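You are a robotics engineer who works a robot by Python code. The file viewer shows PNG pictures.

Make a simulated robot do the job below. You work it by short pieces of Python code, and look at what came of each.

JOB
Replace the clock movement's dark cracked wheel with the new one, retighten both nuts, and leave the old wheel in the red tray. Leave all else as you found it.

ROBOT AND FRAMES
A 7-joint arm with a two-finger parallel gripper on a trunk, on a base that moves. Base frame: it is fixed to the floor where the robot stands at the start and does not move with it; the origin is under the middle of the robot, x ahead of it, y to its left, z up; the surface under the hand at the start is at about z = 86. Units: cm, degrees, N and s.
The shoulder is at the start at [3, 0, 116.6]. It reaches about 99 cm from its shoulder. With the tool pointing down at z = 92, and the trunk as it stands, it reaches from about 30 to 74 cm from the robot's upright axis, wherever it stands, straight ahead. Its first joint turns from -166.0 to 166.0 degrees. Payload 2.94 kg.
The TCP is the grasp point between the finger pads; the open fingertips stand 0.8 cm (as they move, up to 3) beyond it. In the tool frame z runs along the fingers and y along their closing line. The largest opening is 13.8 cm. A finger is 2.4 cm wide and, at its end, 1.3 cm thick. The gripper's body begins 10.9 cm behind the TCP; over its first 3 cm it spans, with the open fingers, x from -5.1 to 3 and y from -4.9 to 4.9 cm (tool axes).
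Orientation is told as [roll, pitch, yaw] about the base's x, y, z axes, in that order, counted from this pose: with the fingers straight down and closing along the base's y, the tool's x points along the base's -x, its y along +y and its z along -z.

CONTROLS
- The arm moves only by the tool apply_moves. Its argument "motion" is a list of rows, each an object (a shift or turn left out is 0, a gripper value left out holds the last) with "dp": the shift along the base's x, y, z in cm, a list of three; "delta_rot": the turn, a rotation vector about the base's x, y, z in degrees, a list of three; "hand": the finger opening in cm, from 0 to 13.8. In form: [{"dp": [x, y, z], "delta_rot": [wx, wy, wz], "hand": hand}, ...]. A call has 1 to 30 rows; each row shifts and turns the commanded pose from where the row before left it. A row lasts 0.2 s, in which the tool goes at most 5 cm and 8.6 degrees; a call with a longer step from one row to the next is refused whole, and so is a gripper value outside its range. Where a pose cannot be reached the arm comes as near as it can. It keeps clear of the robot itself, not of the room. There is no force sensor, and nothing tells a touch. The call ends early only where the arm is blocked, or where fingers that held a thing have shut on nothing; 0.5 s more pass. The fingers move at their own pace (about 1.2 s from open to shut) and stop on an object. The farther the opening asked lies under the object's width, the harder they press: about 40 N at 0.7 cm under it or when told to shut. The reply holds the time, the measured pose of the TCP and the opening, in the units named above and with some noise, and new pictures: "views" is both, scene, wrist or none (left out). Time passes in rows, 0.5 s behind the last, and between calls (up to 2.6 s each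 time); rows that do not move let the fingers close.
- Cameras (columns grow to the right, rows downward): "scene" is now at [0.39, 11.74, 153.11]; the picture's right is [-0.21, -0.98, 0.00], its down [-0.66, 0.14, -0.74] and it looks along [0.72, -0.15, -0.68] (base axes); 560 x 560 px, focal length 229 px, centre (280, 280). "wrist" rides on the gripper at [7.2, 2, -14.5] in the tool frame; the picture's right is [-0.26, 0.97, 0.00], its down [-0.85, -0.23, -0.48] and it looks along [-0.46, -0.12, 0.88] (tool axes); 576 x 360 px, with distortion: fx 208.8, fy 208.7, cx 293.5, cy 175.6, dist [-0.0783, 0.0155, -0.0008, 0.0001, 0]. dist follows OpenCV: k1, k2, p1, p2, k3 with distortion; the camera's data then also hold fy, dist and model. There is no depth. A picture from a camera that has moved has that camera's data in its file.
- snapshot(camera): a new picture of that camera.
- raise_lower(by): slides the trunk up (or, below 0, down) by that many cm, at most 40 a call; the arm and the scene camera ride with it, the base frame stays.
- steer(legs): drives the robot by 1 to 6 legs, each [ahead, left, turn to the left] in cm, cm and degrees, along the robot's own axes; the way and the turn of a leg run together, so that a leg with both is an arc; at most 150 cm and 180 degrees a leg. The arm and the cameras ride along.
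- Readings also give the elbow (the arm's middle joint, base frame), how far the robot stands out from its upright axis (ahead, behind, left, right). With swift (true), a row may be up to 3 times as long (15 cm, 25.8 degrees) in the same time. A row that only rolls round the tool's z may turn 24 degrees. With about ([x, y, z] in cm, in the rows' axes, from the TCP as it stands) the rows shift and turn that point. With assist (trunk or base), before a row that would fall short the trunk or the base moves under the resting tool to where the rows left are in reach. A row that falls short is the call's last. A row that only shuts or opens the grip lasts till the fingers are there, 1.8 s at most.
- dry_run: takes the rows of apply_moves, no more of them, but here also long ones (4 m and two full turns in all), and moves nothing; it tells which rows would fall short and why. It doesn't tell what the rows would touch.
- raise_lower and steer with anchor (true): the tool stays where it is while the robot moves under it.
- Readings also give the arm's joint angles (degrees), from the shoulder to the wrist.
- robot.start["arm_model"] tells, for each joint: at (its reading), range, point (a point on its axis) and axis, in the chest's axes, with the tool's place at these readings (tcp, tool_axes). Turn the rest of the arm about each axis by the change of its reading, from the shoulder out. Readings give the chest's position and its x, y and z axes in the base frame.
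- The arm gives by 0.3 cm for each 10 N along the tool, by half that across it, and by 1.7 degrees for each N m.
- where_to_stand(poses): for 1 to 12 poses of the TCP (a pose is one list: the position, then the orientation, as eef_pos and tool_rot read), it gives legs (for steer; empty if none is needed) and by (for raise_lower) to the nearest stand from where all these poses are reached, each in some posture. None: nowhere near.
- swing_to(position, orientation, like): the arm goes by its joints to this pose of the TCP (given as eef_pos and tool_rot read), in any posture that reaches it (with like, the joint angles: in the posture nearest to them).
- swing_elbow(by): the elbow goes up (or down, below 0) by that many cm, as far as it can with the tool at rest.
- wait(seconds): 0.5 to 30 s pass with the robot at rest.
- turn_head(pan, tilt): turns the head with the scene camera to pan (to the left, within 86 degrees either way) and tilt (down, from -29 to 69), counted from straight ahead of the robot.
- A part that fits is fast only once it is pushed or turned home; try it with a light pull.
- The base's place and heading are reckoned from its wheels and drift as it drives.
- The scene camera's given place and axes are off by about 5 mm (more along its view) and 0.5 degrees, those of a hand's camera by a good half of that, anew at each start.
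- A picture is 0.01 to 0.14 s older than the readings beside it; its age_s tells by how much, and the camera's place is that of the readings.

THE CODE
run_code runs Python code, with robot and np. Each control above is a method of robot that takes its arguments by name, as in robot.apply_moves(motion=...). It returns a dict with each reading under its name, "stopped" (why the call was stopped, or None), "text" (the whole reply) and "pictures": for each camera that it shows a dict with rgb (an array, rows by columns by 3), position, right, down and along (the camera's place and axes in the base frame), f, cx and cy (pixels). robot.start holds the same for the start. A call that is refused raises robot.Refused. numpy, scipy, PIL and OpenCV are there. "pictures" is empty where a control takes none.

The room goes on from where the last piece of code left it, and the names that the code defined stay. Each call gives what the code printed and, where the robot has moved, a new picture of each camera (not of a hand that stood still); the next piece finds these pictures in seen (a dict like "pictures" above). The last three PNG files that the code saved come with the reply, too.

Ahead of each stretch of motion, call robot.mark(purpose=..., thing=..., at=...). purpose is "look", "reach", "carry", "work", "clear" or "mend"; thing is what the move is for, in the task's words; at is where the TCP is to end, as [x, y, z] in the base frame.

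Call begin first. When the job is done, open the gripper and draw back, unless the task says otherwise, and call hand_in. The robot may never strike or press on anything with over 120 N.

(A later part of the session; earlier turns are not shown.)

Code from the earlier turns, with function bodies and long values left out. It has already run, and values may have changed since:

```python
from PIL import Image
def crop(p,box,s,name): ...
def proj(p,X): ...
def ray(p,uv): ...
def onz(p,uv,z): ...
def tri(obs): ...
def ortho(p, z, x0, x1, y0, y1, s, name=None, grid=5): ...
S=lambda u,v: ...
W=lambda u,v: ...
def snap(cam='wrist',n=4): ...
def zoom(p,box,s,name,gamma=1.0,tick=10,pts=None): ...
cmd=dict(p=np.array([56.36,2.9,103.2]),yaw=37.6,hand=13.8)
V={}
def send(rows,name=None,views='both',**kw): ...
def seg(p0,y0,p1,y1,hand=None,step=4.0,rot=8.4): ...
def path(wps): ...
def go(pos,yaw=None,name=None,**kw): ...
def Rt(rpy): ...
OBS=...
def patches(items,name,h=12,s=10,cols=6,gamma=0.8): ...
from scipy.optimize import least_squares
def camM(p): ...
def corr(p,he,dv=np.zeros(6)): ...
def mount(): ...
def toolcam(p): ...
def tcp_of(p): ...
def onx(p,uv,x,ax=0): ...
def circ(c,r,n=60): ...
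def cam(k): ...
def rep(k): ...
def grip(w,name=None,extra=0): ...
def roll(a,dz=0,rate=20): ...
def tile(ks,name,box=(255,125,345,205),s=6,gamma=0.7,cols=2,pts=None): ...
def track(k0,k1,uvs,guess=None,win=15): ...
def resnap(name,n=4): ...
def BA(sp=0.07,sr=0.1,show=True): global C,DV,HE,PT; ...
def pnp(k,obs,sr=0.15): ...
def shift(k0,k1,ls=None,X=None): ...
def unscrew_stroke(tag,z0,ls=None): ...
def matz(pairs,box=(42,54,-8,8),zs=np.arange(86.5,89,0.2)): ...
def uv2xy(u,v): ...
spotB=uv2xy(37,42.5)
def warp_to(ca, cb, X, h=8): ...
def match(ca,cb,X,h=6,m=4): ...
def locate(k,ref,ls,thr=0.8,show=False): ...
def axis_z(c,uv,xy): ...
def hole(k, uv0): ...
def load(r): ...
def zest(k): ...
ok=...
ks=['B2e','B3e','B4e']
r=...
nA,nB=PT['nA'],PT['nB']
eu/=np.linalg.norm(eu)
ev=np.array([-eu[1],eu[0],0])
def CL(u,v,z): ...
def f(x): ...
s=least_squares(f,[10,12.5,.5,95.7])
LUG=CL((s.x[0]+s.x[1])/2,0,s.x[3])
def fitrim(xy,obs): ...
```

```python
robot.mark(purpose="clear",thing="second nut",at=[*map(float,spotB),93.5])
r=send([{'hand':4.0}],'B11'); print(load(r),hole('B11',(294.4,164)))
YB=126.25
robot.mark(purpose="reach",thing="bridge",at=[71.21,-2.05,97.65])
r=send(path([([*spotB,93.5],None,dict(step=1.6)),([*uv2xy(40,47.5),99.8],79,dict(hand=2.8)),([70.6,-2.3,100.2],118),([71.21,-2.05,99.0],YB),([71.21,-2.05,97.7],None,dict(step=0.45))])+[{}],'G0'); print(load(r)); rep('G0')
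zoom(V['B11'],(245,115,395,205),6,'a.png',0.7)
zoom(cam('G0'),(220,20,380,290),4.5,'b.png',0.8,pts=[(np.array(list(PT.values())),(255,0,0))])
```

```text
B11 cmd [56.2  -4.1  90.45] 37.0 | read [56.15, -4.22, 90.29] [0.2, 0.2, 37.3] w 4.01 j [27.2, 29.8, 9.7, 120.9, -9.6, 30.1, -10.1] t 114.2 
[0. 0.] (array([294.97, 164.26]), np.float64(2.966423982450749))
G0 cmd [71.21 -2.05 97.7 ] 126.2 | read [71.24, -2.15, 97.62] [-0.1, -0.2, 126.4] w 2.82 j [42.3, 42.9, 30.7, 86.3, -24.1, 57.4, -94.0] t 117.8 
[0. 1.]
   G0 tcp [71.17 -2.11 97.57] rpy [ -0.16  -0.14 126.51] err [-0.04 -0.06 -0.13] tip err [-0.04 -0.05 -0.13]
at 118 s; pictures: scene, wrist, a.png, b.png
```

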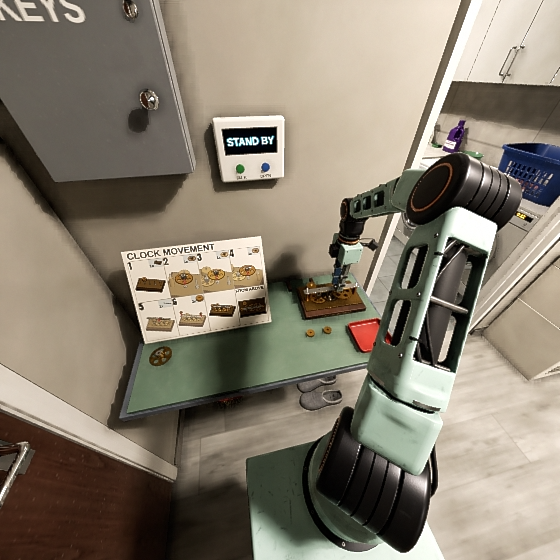

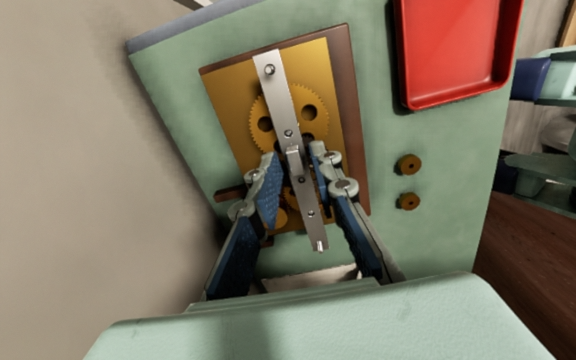

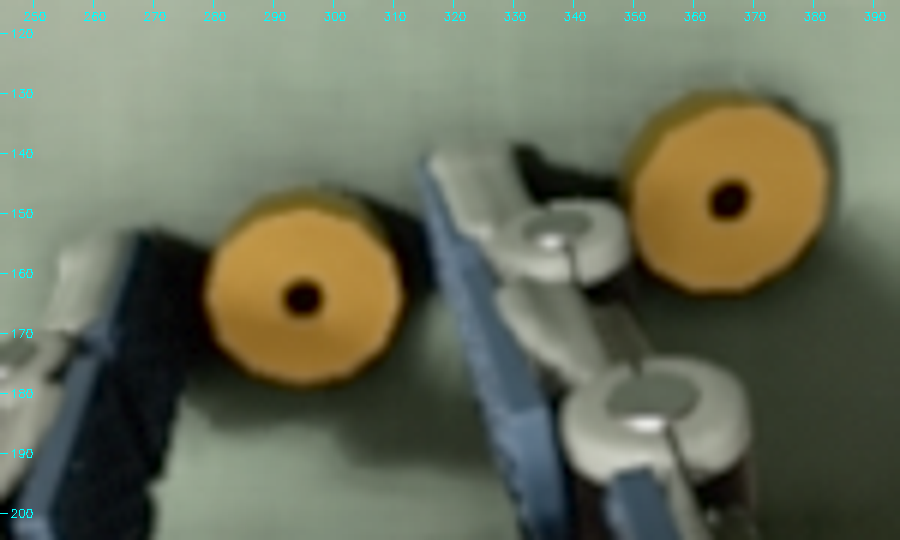

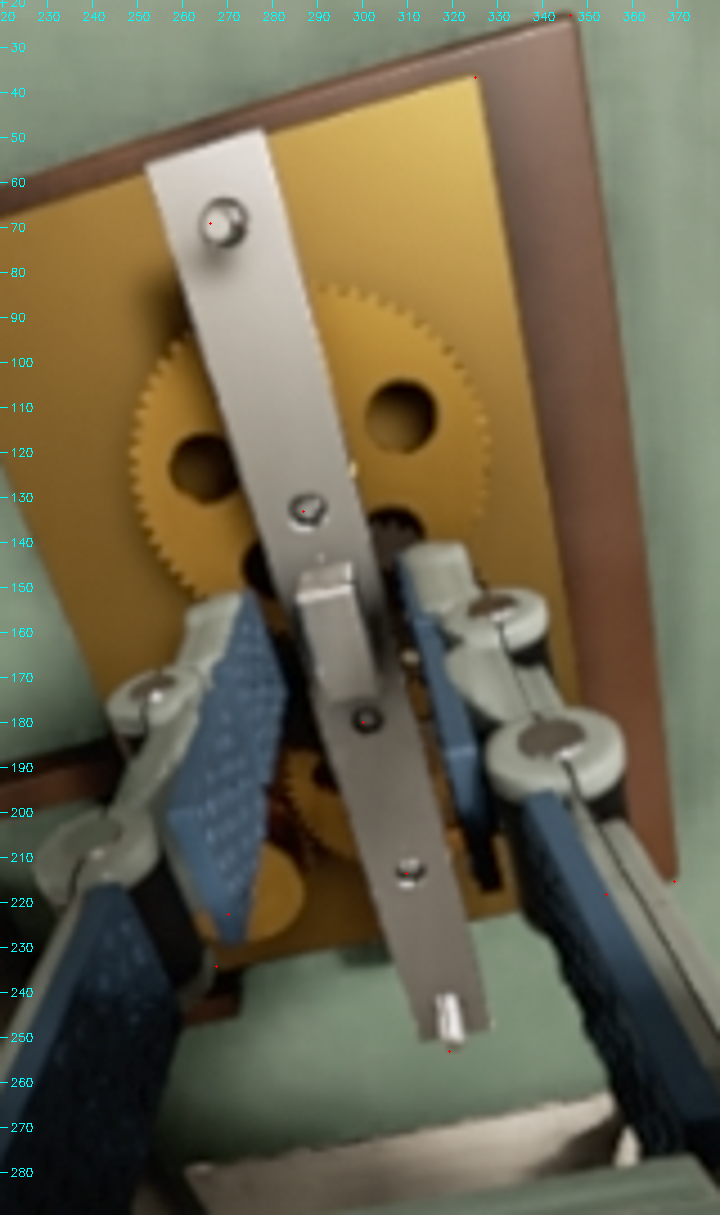

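```python
r=send([{'dp':[0.02,0.03,0.04]},{'hand':0.3}],'G1'); print(load(r)); ks=['G1']
robot.mark(purpose="carry",thing="bridge",at=[*map(float,uv2xy(24,36)),90.9])
if 0.7<r['width']<1.4:
  for i,n in enumerate((4,6)):
    k='G2%d'%i; r=send([{'dp':[0,0,0.15]}]*n+[{}],k); ks.append(k)
    lag=cmd['p'][2]-zest(k); print(load(r),'lag',lag)
    if r['stopped'] or lag>0.3: break
tile(ks,'a.png',box=(235,30,345,270),s=4,cols=3,gamma=0.8)
```

```text
G1 cmd [71.23 -2.02 97.74] 126.2 | read [71.23, -2.09, 97.7] [-0.1, -0.2, 126.4] w 1.24 j [42.3, 42.8, 30.7, 86.3, -24.1, 57.5, -94.0] t 118.6 
[0. 0.]
G20 cmd [71.23 -2.02 98.34] 126.2 | read [71.27, -2.09, 98.21] [-0.1, -0.1, 126.4] w 1.24 j [42.4, 42.3, 30.9, 86.1, -23.9, 58.1, -94.2] t 119.8 
[1. 0.] lag 0.09303168113186189
G21 cmd [71.23 -2.02 99.24] 126.2 | read [71.21, -2.17, 99.17] [-0.1, -0.1, 126.4] w 1.24 j [42.5, 41.7, 31.2, 85.5, -23.4, 59.3, -94.5] t 121.5 
[1. 0.] lag 0.04079357463523081
at 122 s; pictures: scene, wrist, a.png
```

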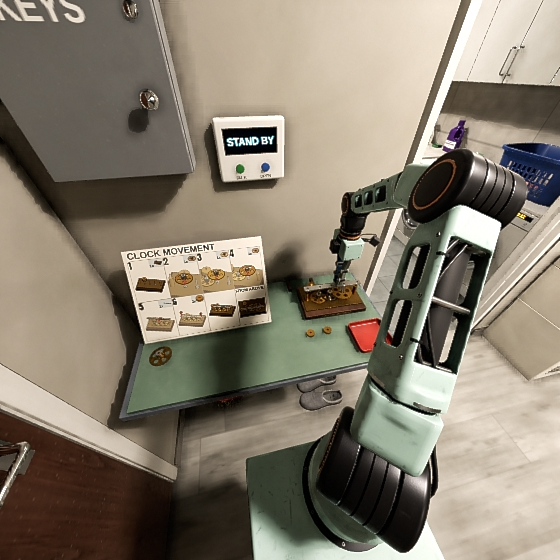

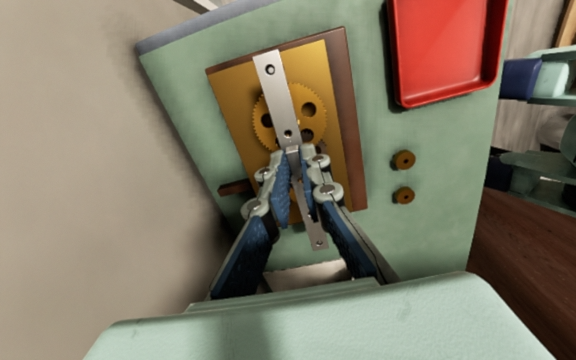

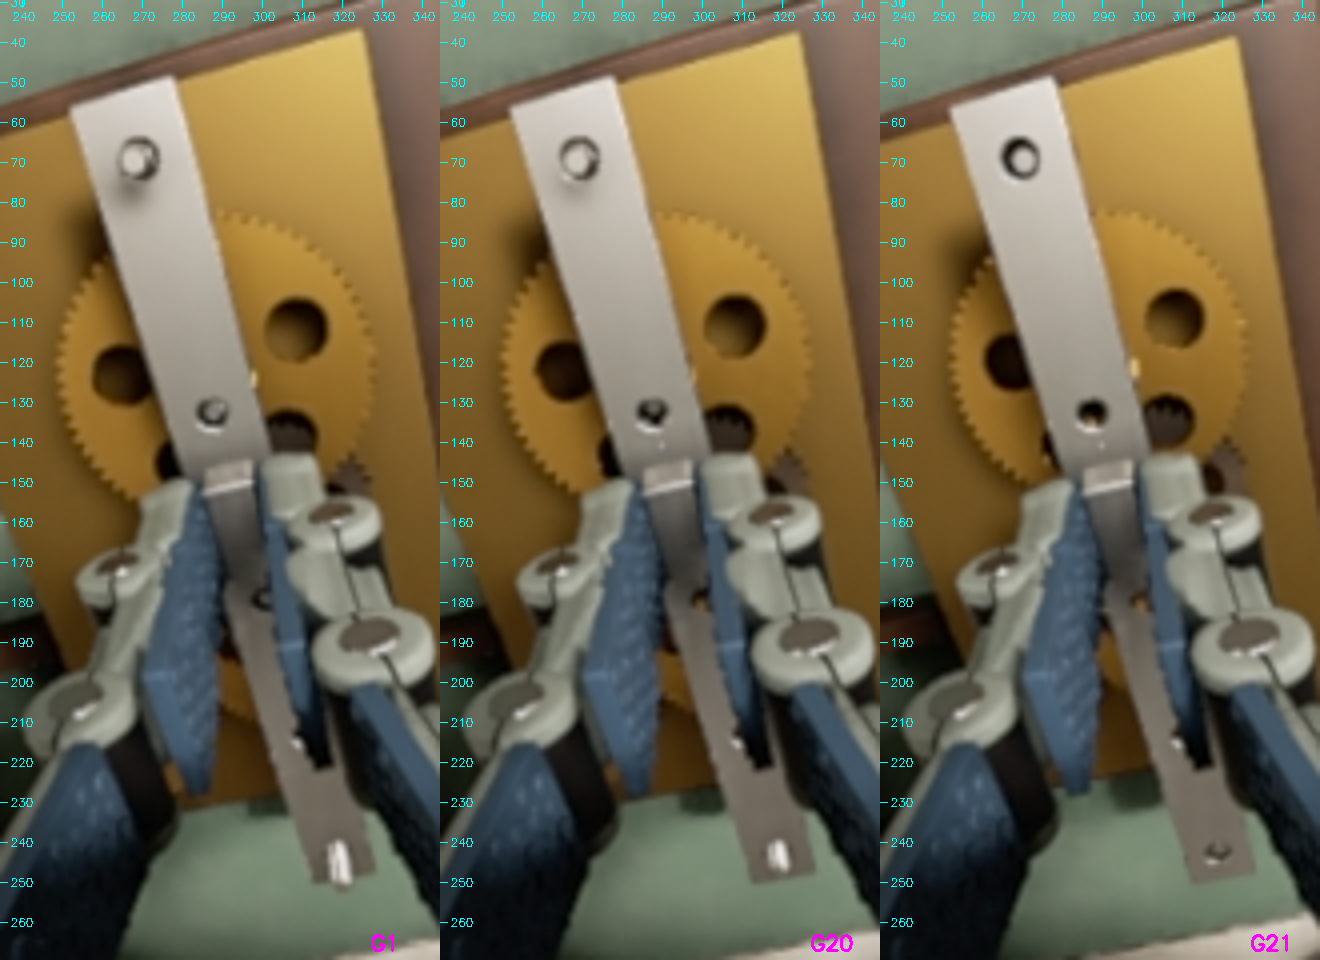

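```python
spotG=uv2xy(24,36)
r=send([{'dp':[0,0,0.2]}]*4+[{}],'G3')
if not r['stopped'] and cmd['p'][2]-zest('G3')<0.3:
    r=send(path([([*uv2xy(44.2,54.5),101.0],None),([*uv2xy(41,46),100],None,dict(step=3))]),'G4')
    r=send(path([([*uv2xy(26,37),94],None,dict(step=3.5)),([*spotG,92.2],None),([*spotG,91.15],None,dict(step=0.35))])+[{}],'G5'); print(load(r),zest('G5'))
    zoom(V['G5'],(220,20,380,290),4,'b.png',0.8)
    zoom(cam('G4'),(110,50,290,280),5,'a.png',0.7,pts=[(np.array(list(PT.values())),(255,0,0))])
```

```text
G3 cmd [ 71.23  -2.02 100.04] 126.2 | read [71.17, -2.05, 100.03] [-0.1, -0.1, 126.4] w 1.24 j [42.7, 41.0, 31.4, 85.4, -23.0, 60.1, -94.7] t 122.6 
G4 cmd [ 61.4  -5.2 100. ] 126.2 | read [61.43, -5.29, 99.95] [0.1, -0.1, 126.3] w 1.24 j [49.6, 26.9, 33.8, 108.9, -19.1, 49.8, -94.9] t 124.1 
G5 cmd [43.2   2.4  91.15] 126.2 | read [43.32, 2.31, 91.03] [0.2, -0.1, 126.3] w 1.24 j [29.1, 23.3, 31.4, 136.7, -27.7, 25.9, -63.2] t 126.4 
[2. 1.] 91.06723732651731
at 126 s; pictures: scene, wrist, b.png, a.png
```

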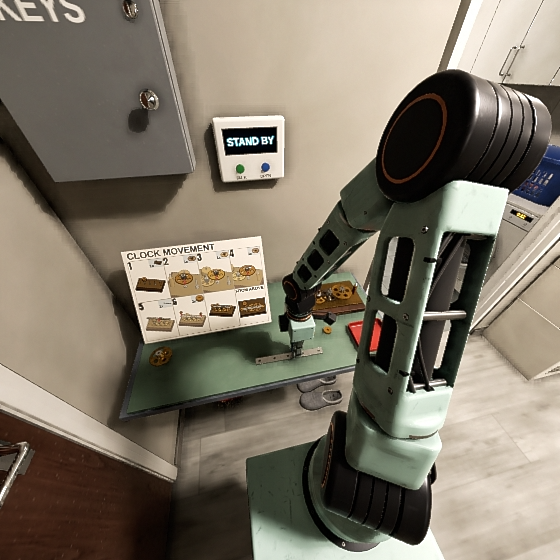

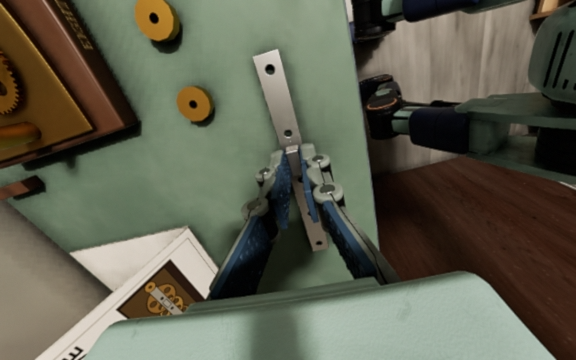

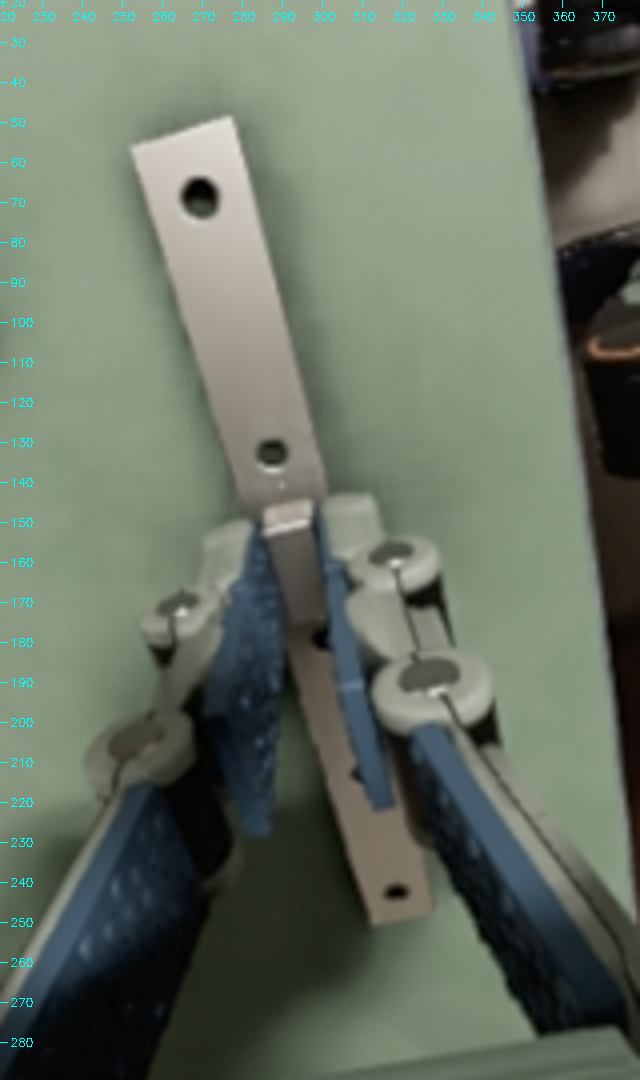

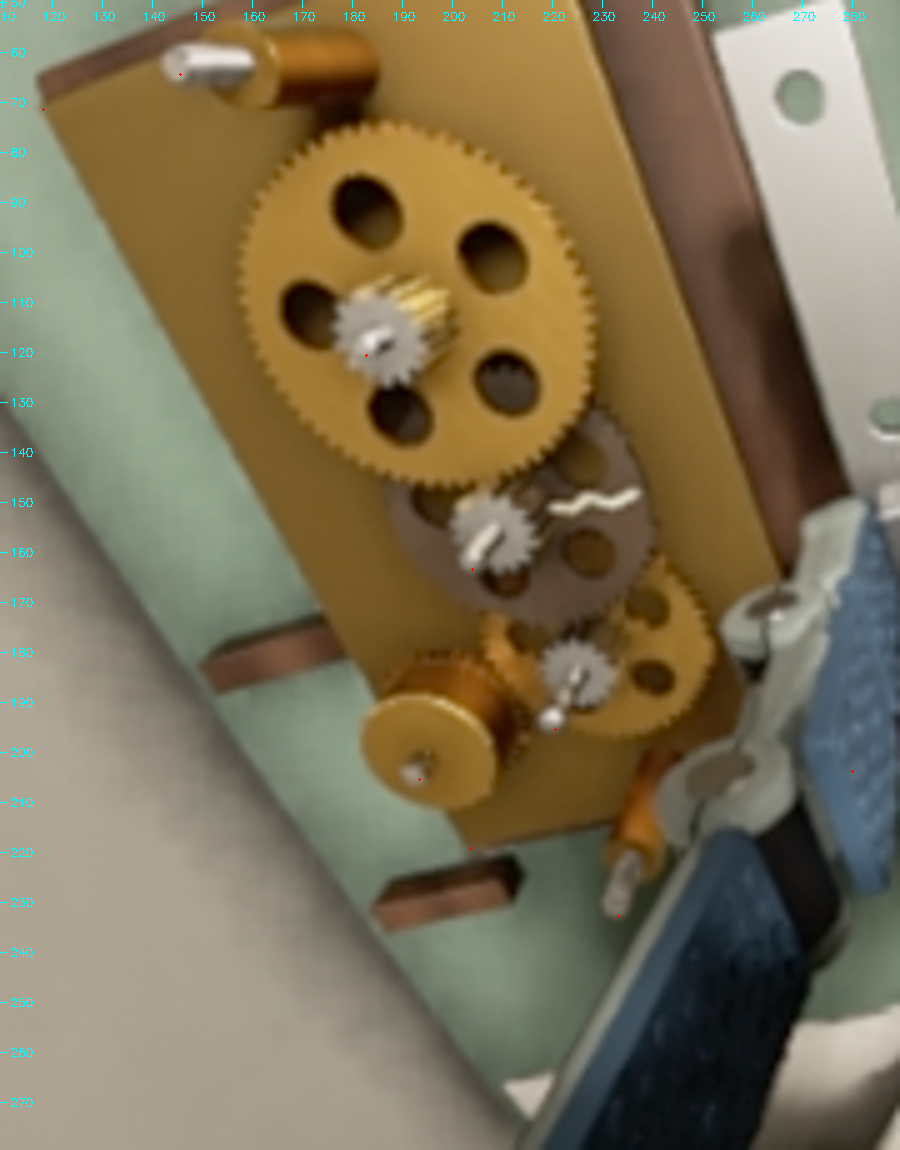

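```python
r=send([{'dp':[0,0,-0.2]},{}],'G6'); print(load(r),zest('G6'))
print(track('G5','G6',[(269.5,69),(287.5,132.5),(318.7,242.5),(193.5,103.5),(153.5,17.5)],win=11))
robot.mark(purpose="clear",thing="bridge",at=[*map(float,spotG),94])
r=send([{'hand':3.4}],'G7'); print(load(r),zest('G7'))
print(track('G5','G7',[(269.5,69),(287.5,132.5),(318.7,242.5),(193.5,103.5),(153.5,17.5)],win=11))
zoom(V['G4'],(165,90,255,205),10,'a.png',0.8,5)
OBS['G4']=dict(sB=(145,62.3),sA=(233,230.3),bar=(192.5,204.3),gBR=(117.8,69.8),gBL=(203.3,218.7))
OBS['G0']=dict(sB=(267.3,69.3),sA=(320,249.8),p3=(288,132.8),p2=(301,179.4),p1=(310.6,213),gFR=(325.7,36.5),cFR=(347,23),cFL=(370,215),gBR=(200,74))
patches([(k,l,uv) for k in ['G4','G0'] for l,uv in OBS[k].items()]+[('B0','sA',(163.8,225)),('B1e','sA',(141,229.5))],'b.png',cols=5,gamma=0.8)
```

```text
G6 cmd [43.2   2.4  90.95] 126.2 | read [43.25, 2.39, 91.1] [0.1, -0.1, 126.3] w 1.24 j [28.7, 23.6, 31.0, 136.7, -28.1, 25.6, -62.8] t 126.9 
[2. 0.] 91.03992988522229
[[269.51  68.95]
 [287.47 132.51]
 [318.67 242.51]
 [192.84 103.16]
 [152.43  16.26]]
G7 cmd [43.2   2.4  90.95] 126.2 | read [43.36, 2.21, 90.91] [0.1, -0.1, 126.3] w 3.42 j [28.7, 23.5, 31.0, 136.9, -28.1, 25.5, -62.8] t 127.6 
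[0. 0.] 90.91099081616898
[[268.72  69.14]
 [286.76 132.51]
 [318.25 242.34]
 [191.58 103.17]
 [151.01  16.28]]
at 128 s; pictures: scene, wrist, a.png, b.png
```

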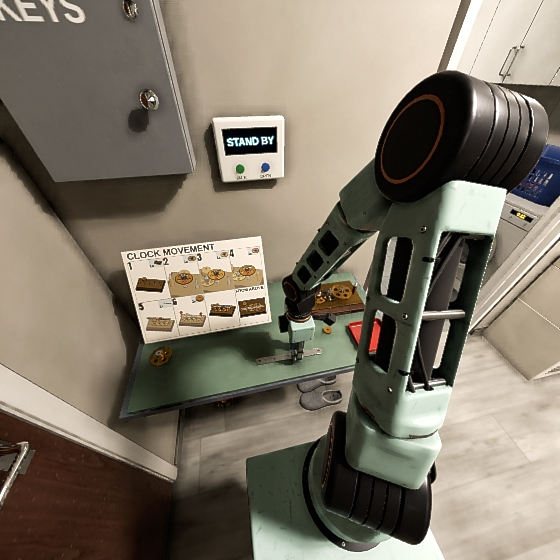

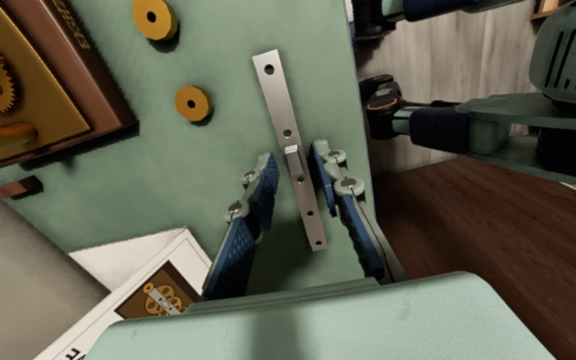

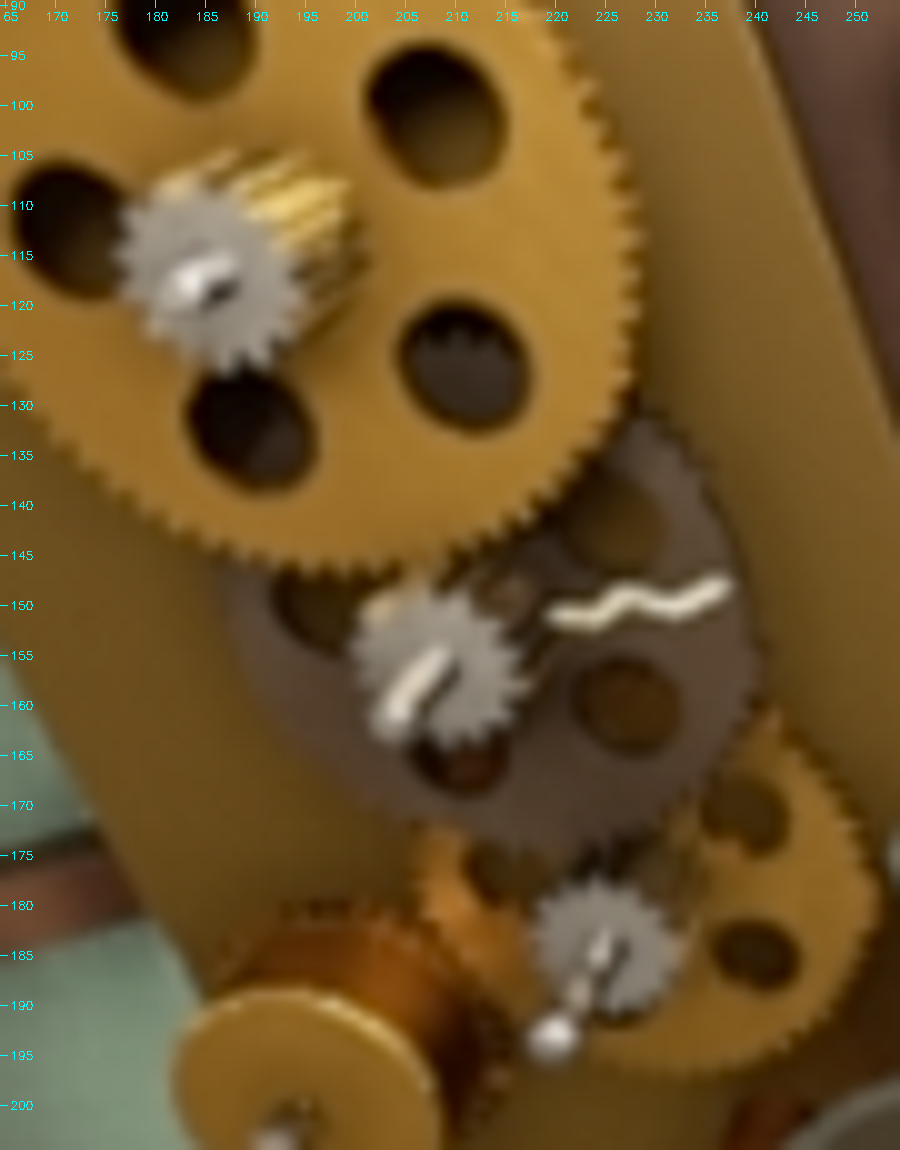

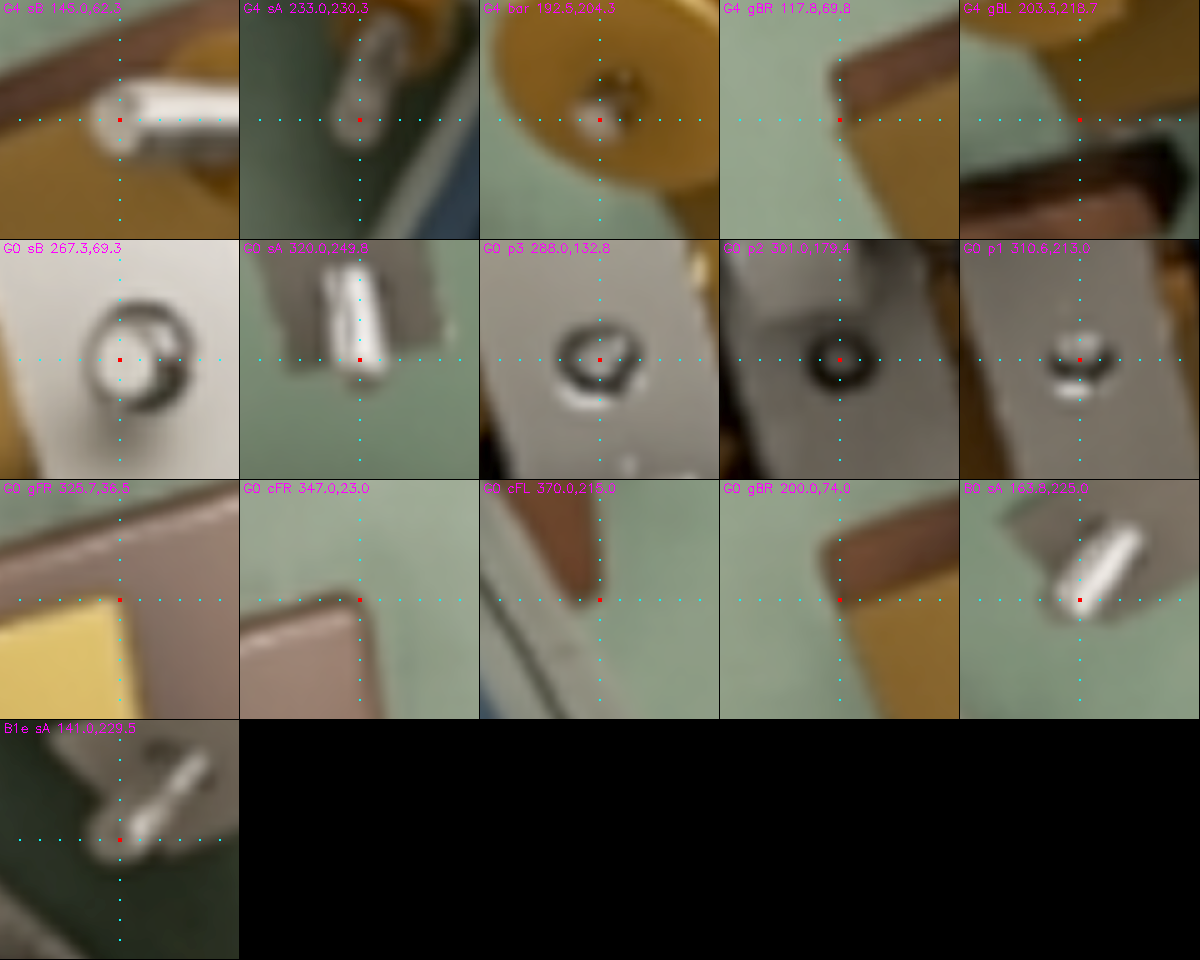

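```python
OBS['G4']=dict(sB=(144.6,62.5),sA=(232.9,230.8),bar=(192.4,204.5),gBR=(118.2,70.2),gBL=(203.2,220.2))
OBS['G0']=dict(sB=(267.5,69.4),sA=(320.4,251),p3=(288,132.8),p2=(301.2,179.4),p1=(310.7,213),gFR=(325.7,36.3),cFR=(346.9,23.3),cFL=(370.2,215),gBR=(200.2,75))
OBS['B0']['sA']=(162.6,225.8)
MP,MM=mount(); BA(show=False)
c=C['G4']
for l,top,hubc,hubedge,wc in [('p3',(183.3,118.5),(186,117),[(176.2,114.8),(188,126.7),(195,119)],None),('p2',(203.5,162),(208.5,156.5),[(199.5,155),(217.5,158),(210.5,164.5)],None),('p1',(219.8,193),(225.2,184.3),[(217.5,183),(232.7,185)],None)]:
    zt=axis_z(c,top,PT[l]); zh=axis_z(c,hubc,PT[l]); print(l,'post top',zt,'hub top',zh,'hub r',[np.round(np.linalg.norm(onz(c,q,zh[0])[:2]-PT[l][:2]),2) for q in hubedge])
print('w3',fitrim(PT['p3'],[('a7',(212,68)),('a7',(180,109.3)),('a3',(417,92.7)),('a3',(404,157.5)),('G4',(228.7,118)),('G4',(200,147.3)),('G4',(156.8,105)),('G4',(186,73.3))]))
print('w2',fitrim(PT['p2'],[('a7',(253.5,97)),('a7',(220,56.5)),('a7',(220,128.5)),('a3',(370,100.3)),('G4',(240.7,154)),('G4',(186.7,149)),('G4',(220,174.5))]))
print('nuts',tri([(C['A11'],(294.78,164.35)),(C['B11'],(366,148)),(C['G7'],(191.6,103.2)),(C['G5'],(193.5,103.5)),(C['G0'],(409.5,202))]),tri([(C['B11'],(294.97,164.26)),(C['G7'],(151,16.3)),(C['G5'],(153.5,17.5)),(C['G0'],(411,165))]))
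im=[]
for k in ['a4','a8','a7','A6']:
    u,v=proj(C[k],[25,40.5,88.3]).astype(int); im.append(zoom(C[k],(u-30,v-25,u+30,v+25),9,None,0.55))
Image.fromarray(np.vstack([np.hstack(im[:2]),np.hstack(im[2:])])).save('a.png')
```

```text
chi2 119.40978703698664 dof 154 HE [-0.11 -0.14 -0.06 -0.26  0.1  -0.31] +- [0.04 0.13 0.22 0.09 0.08 0.14]
bar [70.5   7.27 93.22] [0.03 0.03 0.26] 
cFL [57.46  4.21 89.57] [0.04 0.03 0.27] 
cFR [ 70.94 -14.08  89.55] [0.06 0.07 0.27] 
gBL [69.54 12.35 90.06] [0.04 0.04 0.27] 
gBR [82.32 -5.01 90.05] [0.06 0.06 0.26] 
gFL [59.58  5.05 90.14] [0.03 0.03 0.27] 
gFR [ 72.31 -12.3   90.17] [0.06 0.07 0.27] 
nA [64.55  7.01 96.05] [0.02 0.02 0.26] 
nB [75.7  -8.17 96.02] [0.05 0.05 0.26] 
p1 [67.28  3.28 94.63] [0.02 0.02 0.26] 
p2 [69.81 -0.15 94.65] [0.03 0.03 0.26] 
p3 [72.62 -3.99 94.63] [0.04 0.04 0.26] 
sA [64.56  6.92 95.91] [0.04 0.05 0.26] 
sB [75.71 -8.16 96.02] [0.05 0.05 0.27] 
w1 dv [ 0.01 -0.02  0.02 -0.04  0.01 -0.03] true-read [ 0.01 -0.03 -0.07] true-cmd [ 0.01 -0.03  0.02]
a1 dv [-0.01  0.01  0.04  0.03 -0.02 -0.03] true-read [ 0.02 -0.01 -0.02] true-cmd [ 0.04 -0.05  0.04]
a2 dv [ 0.02  0.11 -0.   -0.04 -0.03 -0.05] true-read [-0.01 -0.12  0.03] true-cmd [-0.   -0.03  0.07]
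a3 dv [0.01 0.06 0.06 0.02 0.01 0.02] true-read [-0.04 -0.    0.02] true-cmd [ 0.06 -0.05 -0.08]
a4 dv [-0.09  0.04 -0.1  -0.    0.05  0.04] true-read [-0.01 -0.08 -0.13] true-cmd [ 0.09 -0.01  0.01]
a6 dv [ 0.05 -0.03  0.04  0.01 -0.01  0.03] true-read [-0.04  0.09  0.04] true-cmd [0.13 0.02 0.05]
a7 dv [-0.04 -0.08 -0.1  -0.04  0.03 -0.09] true-read [ 0.11 -0.07  0.02] true-cmd [0.1  0.09 0.07]
a8 dv [0.05 0.03 0.05 0.03 0.   0.08] true-read [ 0.06 -0.07 -0.11] true-cmd [0.07 0.02 0.01]
B0 dv [-0.04 -0.05 -0.03 -0.02 -0.02  0.02] true-read [-0.   -0.01  0.03] true-cmd [-0.04 -0.06  0.05]
A7 dv [0.01 0.04 0.09 0.03 0.01 0.04] true-read [-0.08  0.05 -0.01] true-cmd [-0.01 -0.03 -0.09]
G4 dv [-0.06  0.06 -0.06  0.02 -0.02  0.1 ] true-read [-0.    0.06  0.1 ] true-cmd [ 0.03 -0.03  0.05]
G0 dv [ 0.08 -0.02  0.07  0.04 -0.03 -0.08] true-read [-0.    0.04  0.02] true-cmd [ 0.03 -0.06 -0.06]
p3 post top (np.float64(94.35665010863602), array([-0.01, -0.01])) hub top (np.float64(93.76182117738928), array([0.03, 0.05])) hub r [np.float64(1.0), np.float64(0.99), np.float64(0.91)]
p2 post top (np.float64(94.57453594681576), array([0.06, 0.05])) hub top (np.float64(93.0957936375871), array([-0.02, -0.02])) hub r [np.float64(1.02), np.float64(1.02), np.float64(1.0)]
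p1 post top (np.float64(94.38295487315509), array([0.73, 0.4 ])) hub top (np.float64(92.36262429566587), array([0.22, 0.12])) hub r [np.float64(0.99), np.float64(0.91)]
w3 (array([ 3.91, 92.06]), array([ 0.03, -0.  , -0.01, -0.05, -0.06, -0.02,  0.04,  0.06]))
w2 (array([ 3.34, 91.3 ]), array([ 0.04, -0.02,  0.09,  0.04, -0.09, -0.02, -0.05]))
nuts (array([52.61,  0.7 , 88.56]), [array([-0.1, -0.2]), array([-0.5, -0. ]), array([0. , 1.6]), array([-0.5, -0.3]), array([ 0.2, -0.3])]) (array([56.19, -4.16, 88.73]), [array([-0.3,  0.2]), array([0.5, 1.5]), array([-0.2, -1.1]), array([0.1, 0. ])])
at 128 s; pictures: a.png
```

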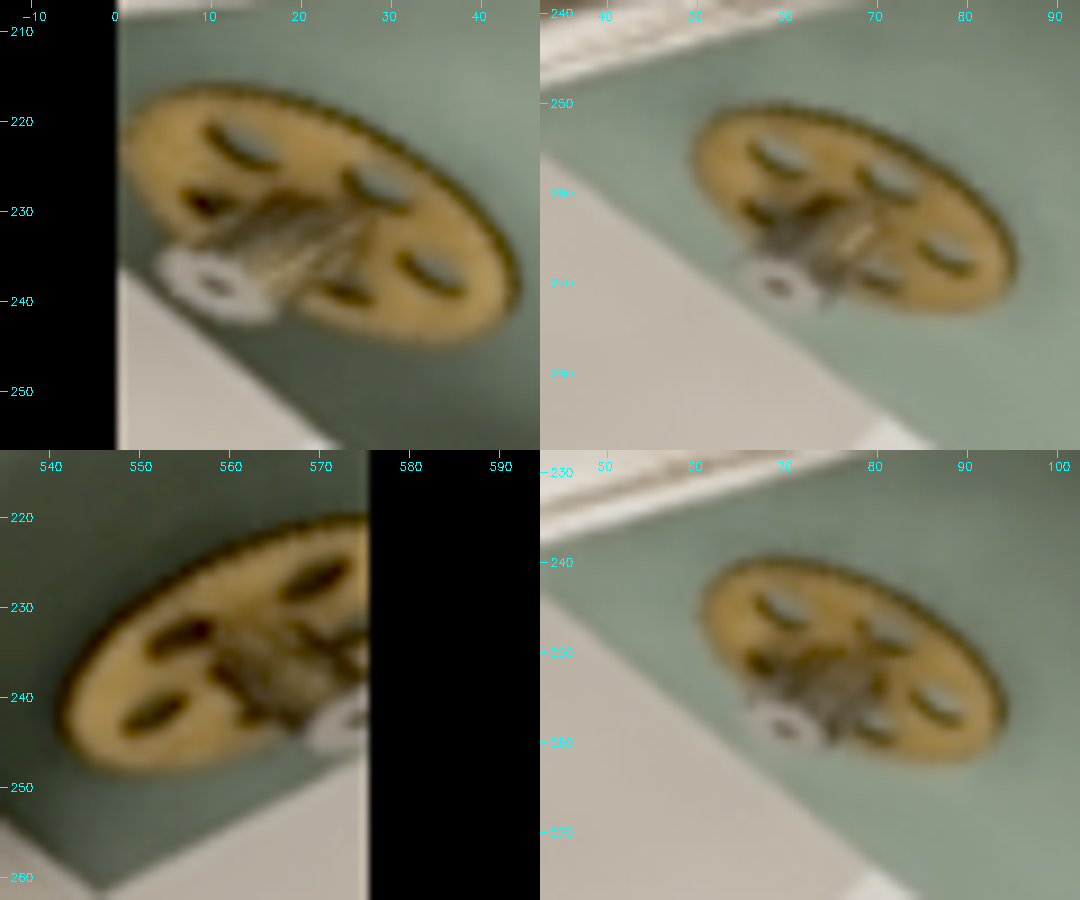

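```python
P3=PT['p3'][:2].copy(); P2=PT['p2'][:2].copy()
robot.mark(purpose="reach",thing="third wheel",at=[*map(float,P3),95.2])
q=P3+[0,0.04]
r=send(path([([*spotG,93.2],None,dict(step=1.2)),([*uv2xy(32,43),98.5],None),([*uv2xy(44.5,53),100],None),([*q,98.3],None,dict(step=2)),([*q,96.3],None,dict(step=1.0)),([*q,95.25],None,dict(step=0.4))])+[{}],'T0'); print(load(r)); rep('T0')
zoom(cam('T0'),(225,70,365,230),7,'a.png',0.8,pts=[(np.array(list(PT.values())),(255,0,0))])
```

```text
T0 cmd [72.62 -3.95 95.25] 126.2 | read [72.62, -3.92, 95.21] [0.2, -0.2, 126.3] w 3.42 j [43.8, 46.4, 30.4, 84.6, -26.0, 56.3, -95.3] t 131.3 
[1. 0.]
   T0 tcp [72.58 -3.95 95.21] rpy [  0.3   -0.12 126.37] err [-0.04  0.   -0.04] tip err [-0.05 -0.   -0.04]
at 131 s; pictures: scene, wrist, a.png
```

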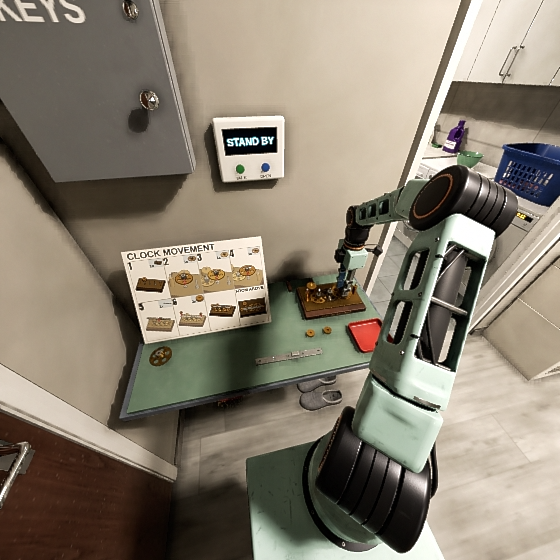

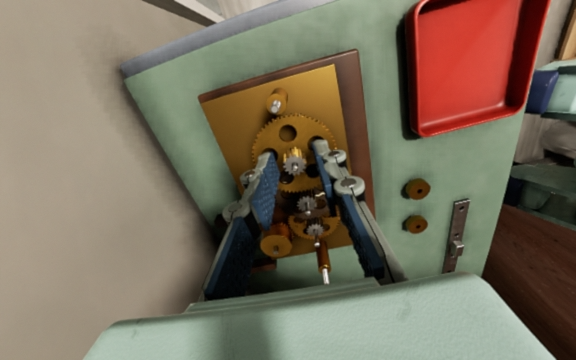

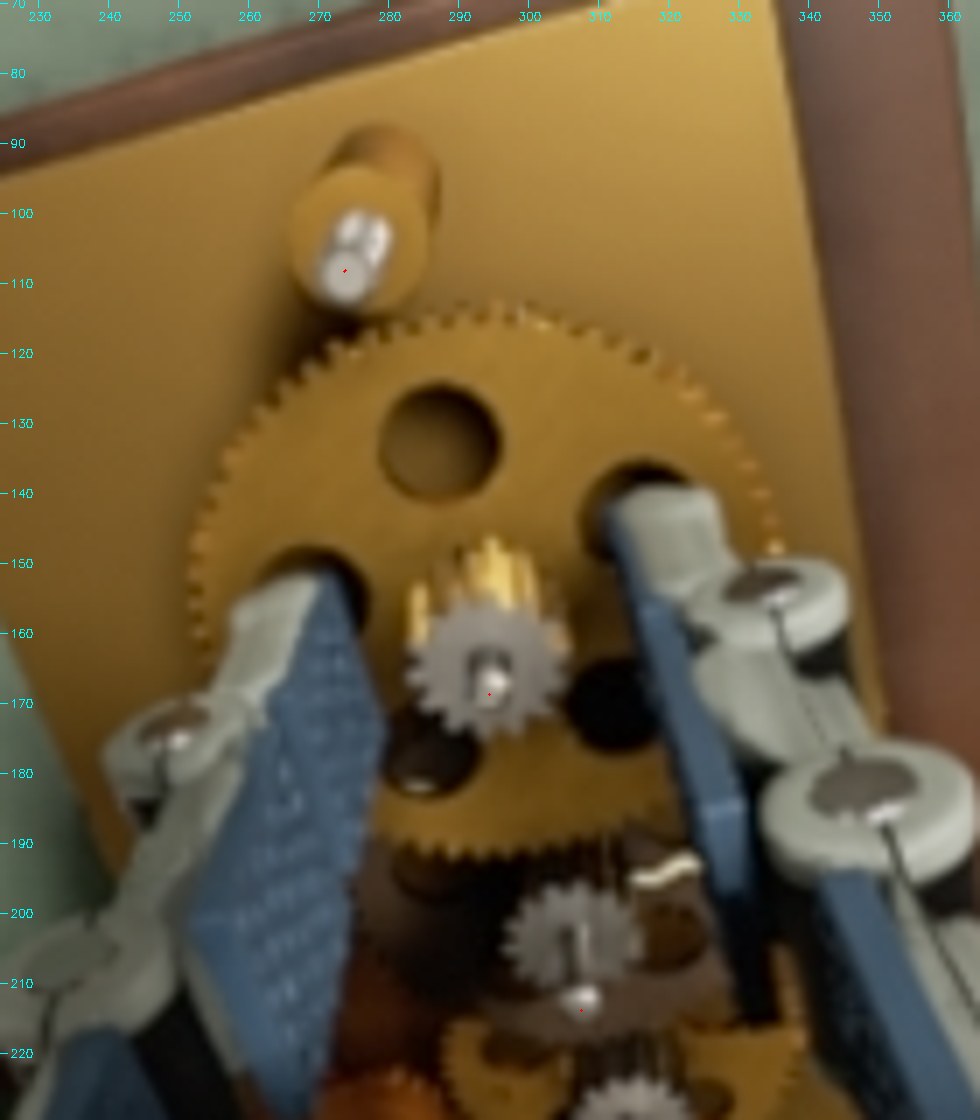

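```python
spotT=uv2xy(22.5,44)
r=send([{'dp':[0.02,-0.02,-0.05]},{'hand':1.2}],'T1'); print(load(r)); ks=['T1']
robot.mark(purpose="carry",thing="third wheel",at=[*map(float,spotT),91.0])
if 1.6<r['width']<2.3:
  for i,(n,s) in enumerate(((4,0.18),(10,0.27))):
    k='T2%d'%i; r=send([{'dp':[0,0,s]}]*n+[{}],k); ks.append(k)
    lag=cmd['p'][2]-zest(k); print(load(r),'lag',lag)
    if r['stopped'] or lag>0.3: break
tile(ks,'a.png',box=(240,80,350,250),s=4,cols=3,gamma=0.7)
```

```text
T1 cmd [72.64 -3.97 95.2 ] 126.2 | read [72.61, -3.93, 95.23] [0.2, -0.1, 126.3] w 1.76 j [43.8, 46.4, 30.4, 84.6, -26.0, 56.3, -95.3] t 132.6 
[0. 0.]
T20 cmd [72.64 -3.97 95.92] 126.2 | read [72.54, -3.9, 95.77] [0.2, -0.1, 126.3] w 1.76 j [43.8, 46.0, 30.5, 84.3, -25.7, 57.0, -95.5] t 133.7 
[1. 0.] lag 0.13091680649274906
T21 cmd [72.64 -3.97 98.62] 126.2 | read [72.59, -3.93, 98.62] [0.2, -0.1, 126.3] w 1.76 j [44.3, 43.7, 31.4, 83.2, -24.4, 60.2, -96.4] t 136.1 
[1. 0.] lag -0.0732352179150979
at 136 s; pictures: scene, wrist, a.png
```

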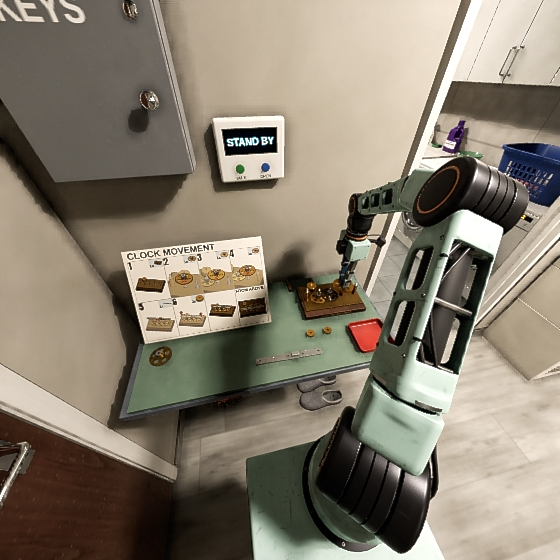

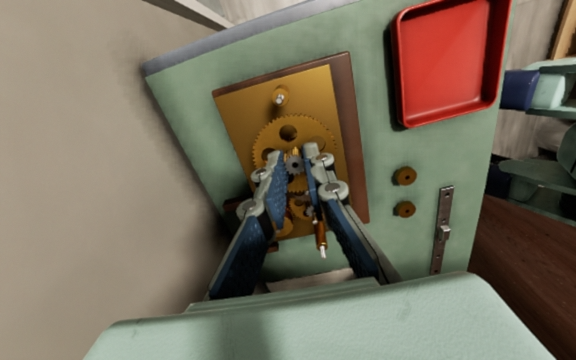

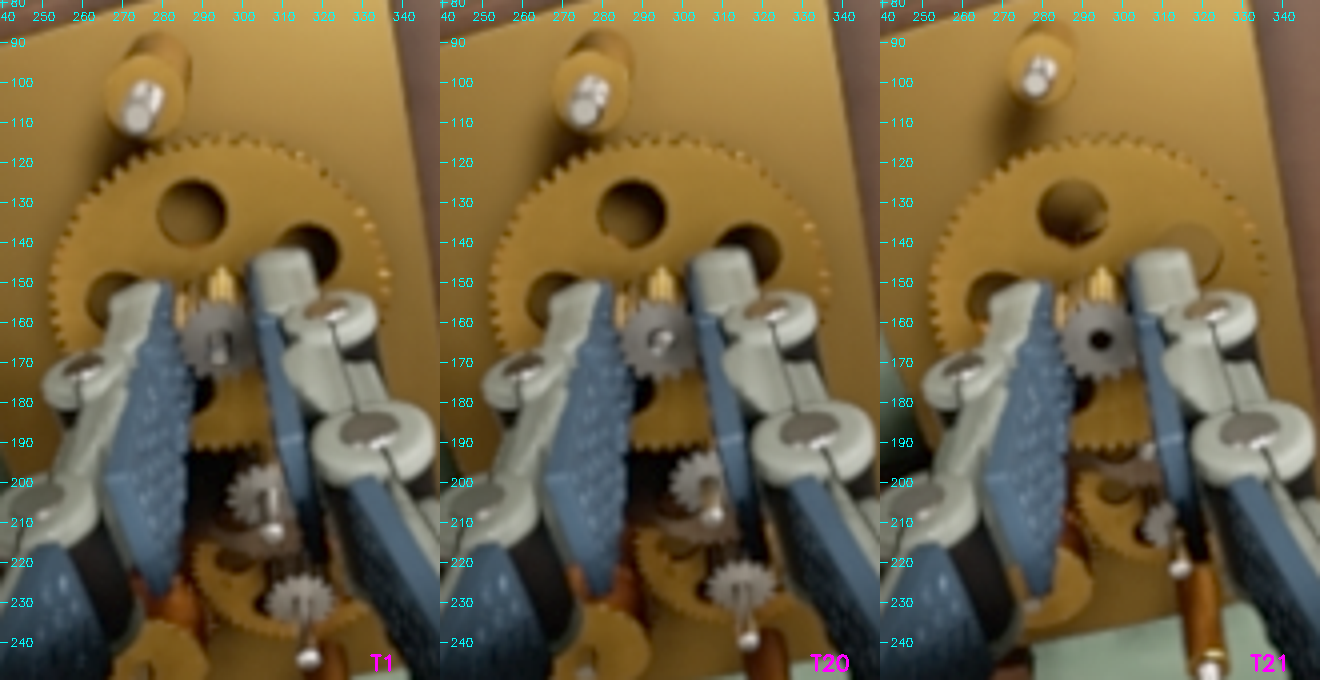

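```python
r=send(path([([*uv2xy(46.6,55),100.0],None,dict(step=1)),([*uv2xy(42,47),99.8],None,dict(step=3.2))]),'T3')
r=send(path([([*uv2xy(27,44),95.5],None),([*uv2xy(23,44),93.5],None,dict(step=2.5)),([*spotT,92.2],None),([*spotT,91.0],None,dict(step=0.3))])+[{}],'T4'); print(load(r),zest('T4'))
print(track('T21','T4',[(294.5,164.5),(287.5,133),(295,113)],win=11))
zoom(V['T4'],(225,70,365,230),5,'b.png',0.8)
zoom(cam('T3'),(130,50,290,260),5,'a.png',0.7,pts=[(np.array(list(PT.values())),(255,0,0))])
```

```text
T3 cmd [62.8 -5.4 99.8] 126.2 | read [62.69, -5.27, 99.9] [0.1, -0.1, 126.3] w 1.76 j [49.8, 29.2, 34.1, 106.2, -20.6, 50.9, -94.6] t 137.6 
T4 cmd [48.7  8.4 91. ] 126.2 | read [48.78, 8.34, 90.8] [0.2, -0.1, 126.4] w 1.76 j [24.5, 32.2, 30.8, 121.4, -29.1, 33.8, -61.6] t 140.2 
[0. 0.] 90.75542931913604
[[293.85 164.14]
 [272.23 192.09]
 [217.26  90.35]]
at 140 s; pictures: scene, wrist, b.png, a.png
```

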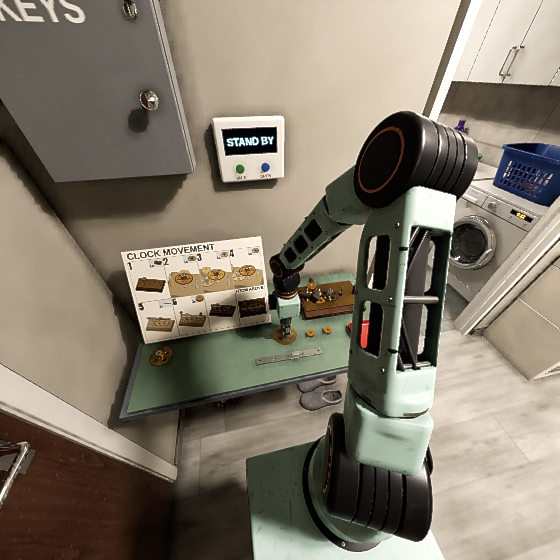

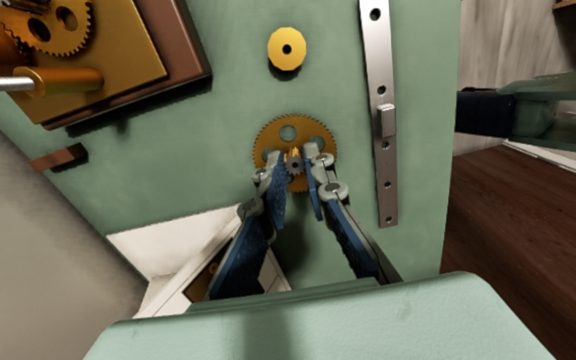

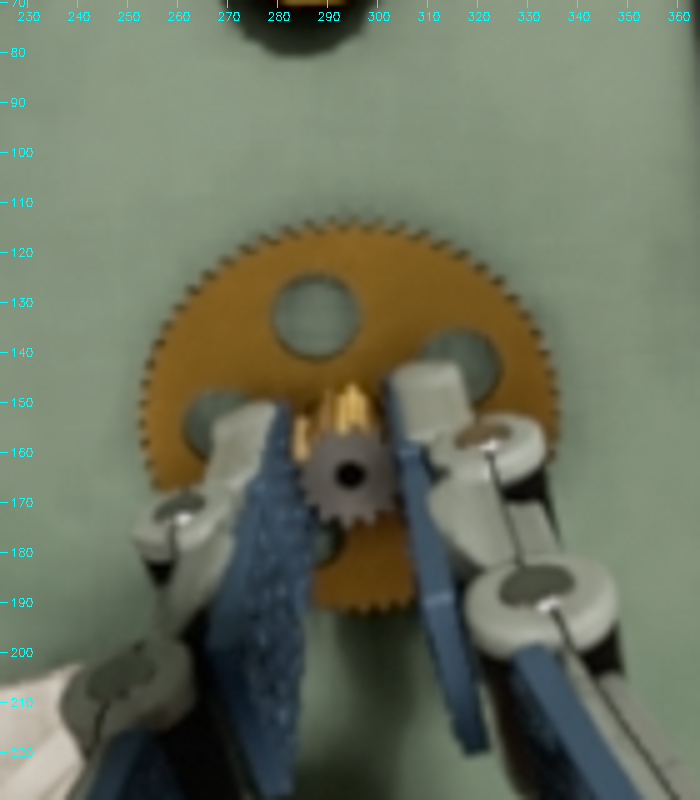

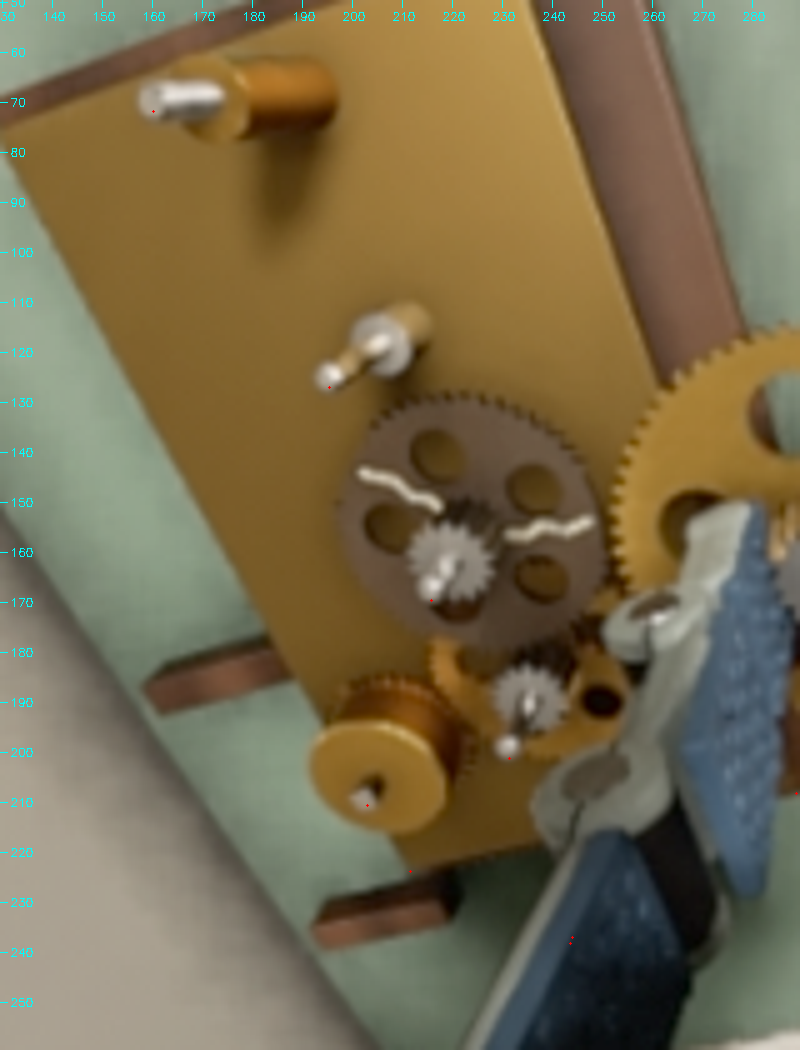

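```python
robot.mark(purpose="clear",thing="third wheel",at=[*map(float,spotT),94])
r=send([{'dp':[0,0,-0.12]},{'hand':3.4}],'T5'); print(load(r),zest('T5'))
robot.mark(purpose="reach",thing="dark cracked wheel",at=[*map(float,P2),94.5])
q=P2+[0.02,0.02]
r=send(path([([*spotT,93.6],None,dict(step=1.4)),([*uv2xy(30,47),99.5],None),([*uv2xy(40,54),100],None),([*q,98],None,dict(step=2)),([*q,95.6],None,dict(step=1.2)),([*q,94.55],None,dict(step=0.4))])+[{}],'D0'); print(load(r)); rep('D0')
zoom(V['T5'],(225,70,365,230),5,'b.png',0.8)
zoom(cam('D0'),(225,50,365,240),6,'a.png',0.7,pts=[(np.array(list(PT.values())),(255,0,0))])
```

```text
T5 cmd [48.7   8.4  90.88] 126.2 | read [48.77, 8.44, 90.77] [0.2, -0.1, 126.3] w 3.38 j [24.4, 32.4, 30.7, 121.4, -29.2, 33.7, -61.5] t 140.9 
[0. 0.] 90.80404674025633
D0 cmd [69.83 -0.13 94.55] 126.2 | read [69.84, -0.01, 94.42] [0.2, -0.2, 126.3] w 3.38 j [39.6, 44.9, 29.8, 88.9, -25.8, 53.5, -90.2] t 144.4 
[0. 0.]
   D0 tcp [69.85 -0.06 94.35] rpy [  0.27  -0.15 126.36] err [ 0.02  0.06 -0.2 ] tip err [ 0.01  0.06 -0.2 ]
at 144 s; pictures: scene, wrist, b.png, a.png
```

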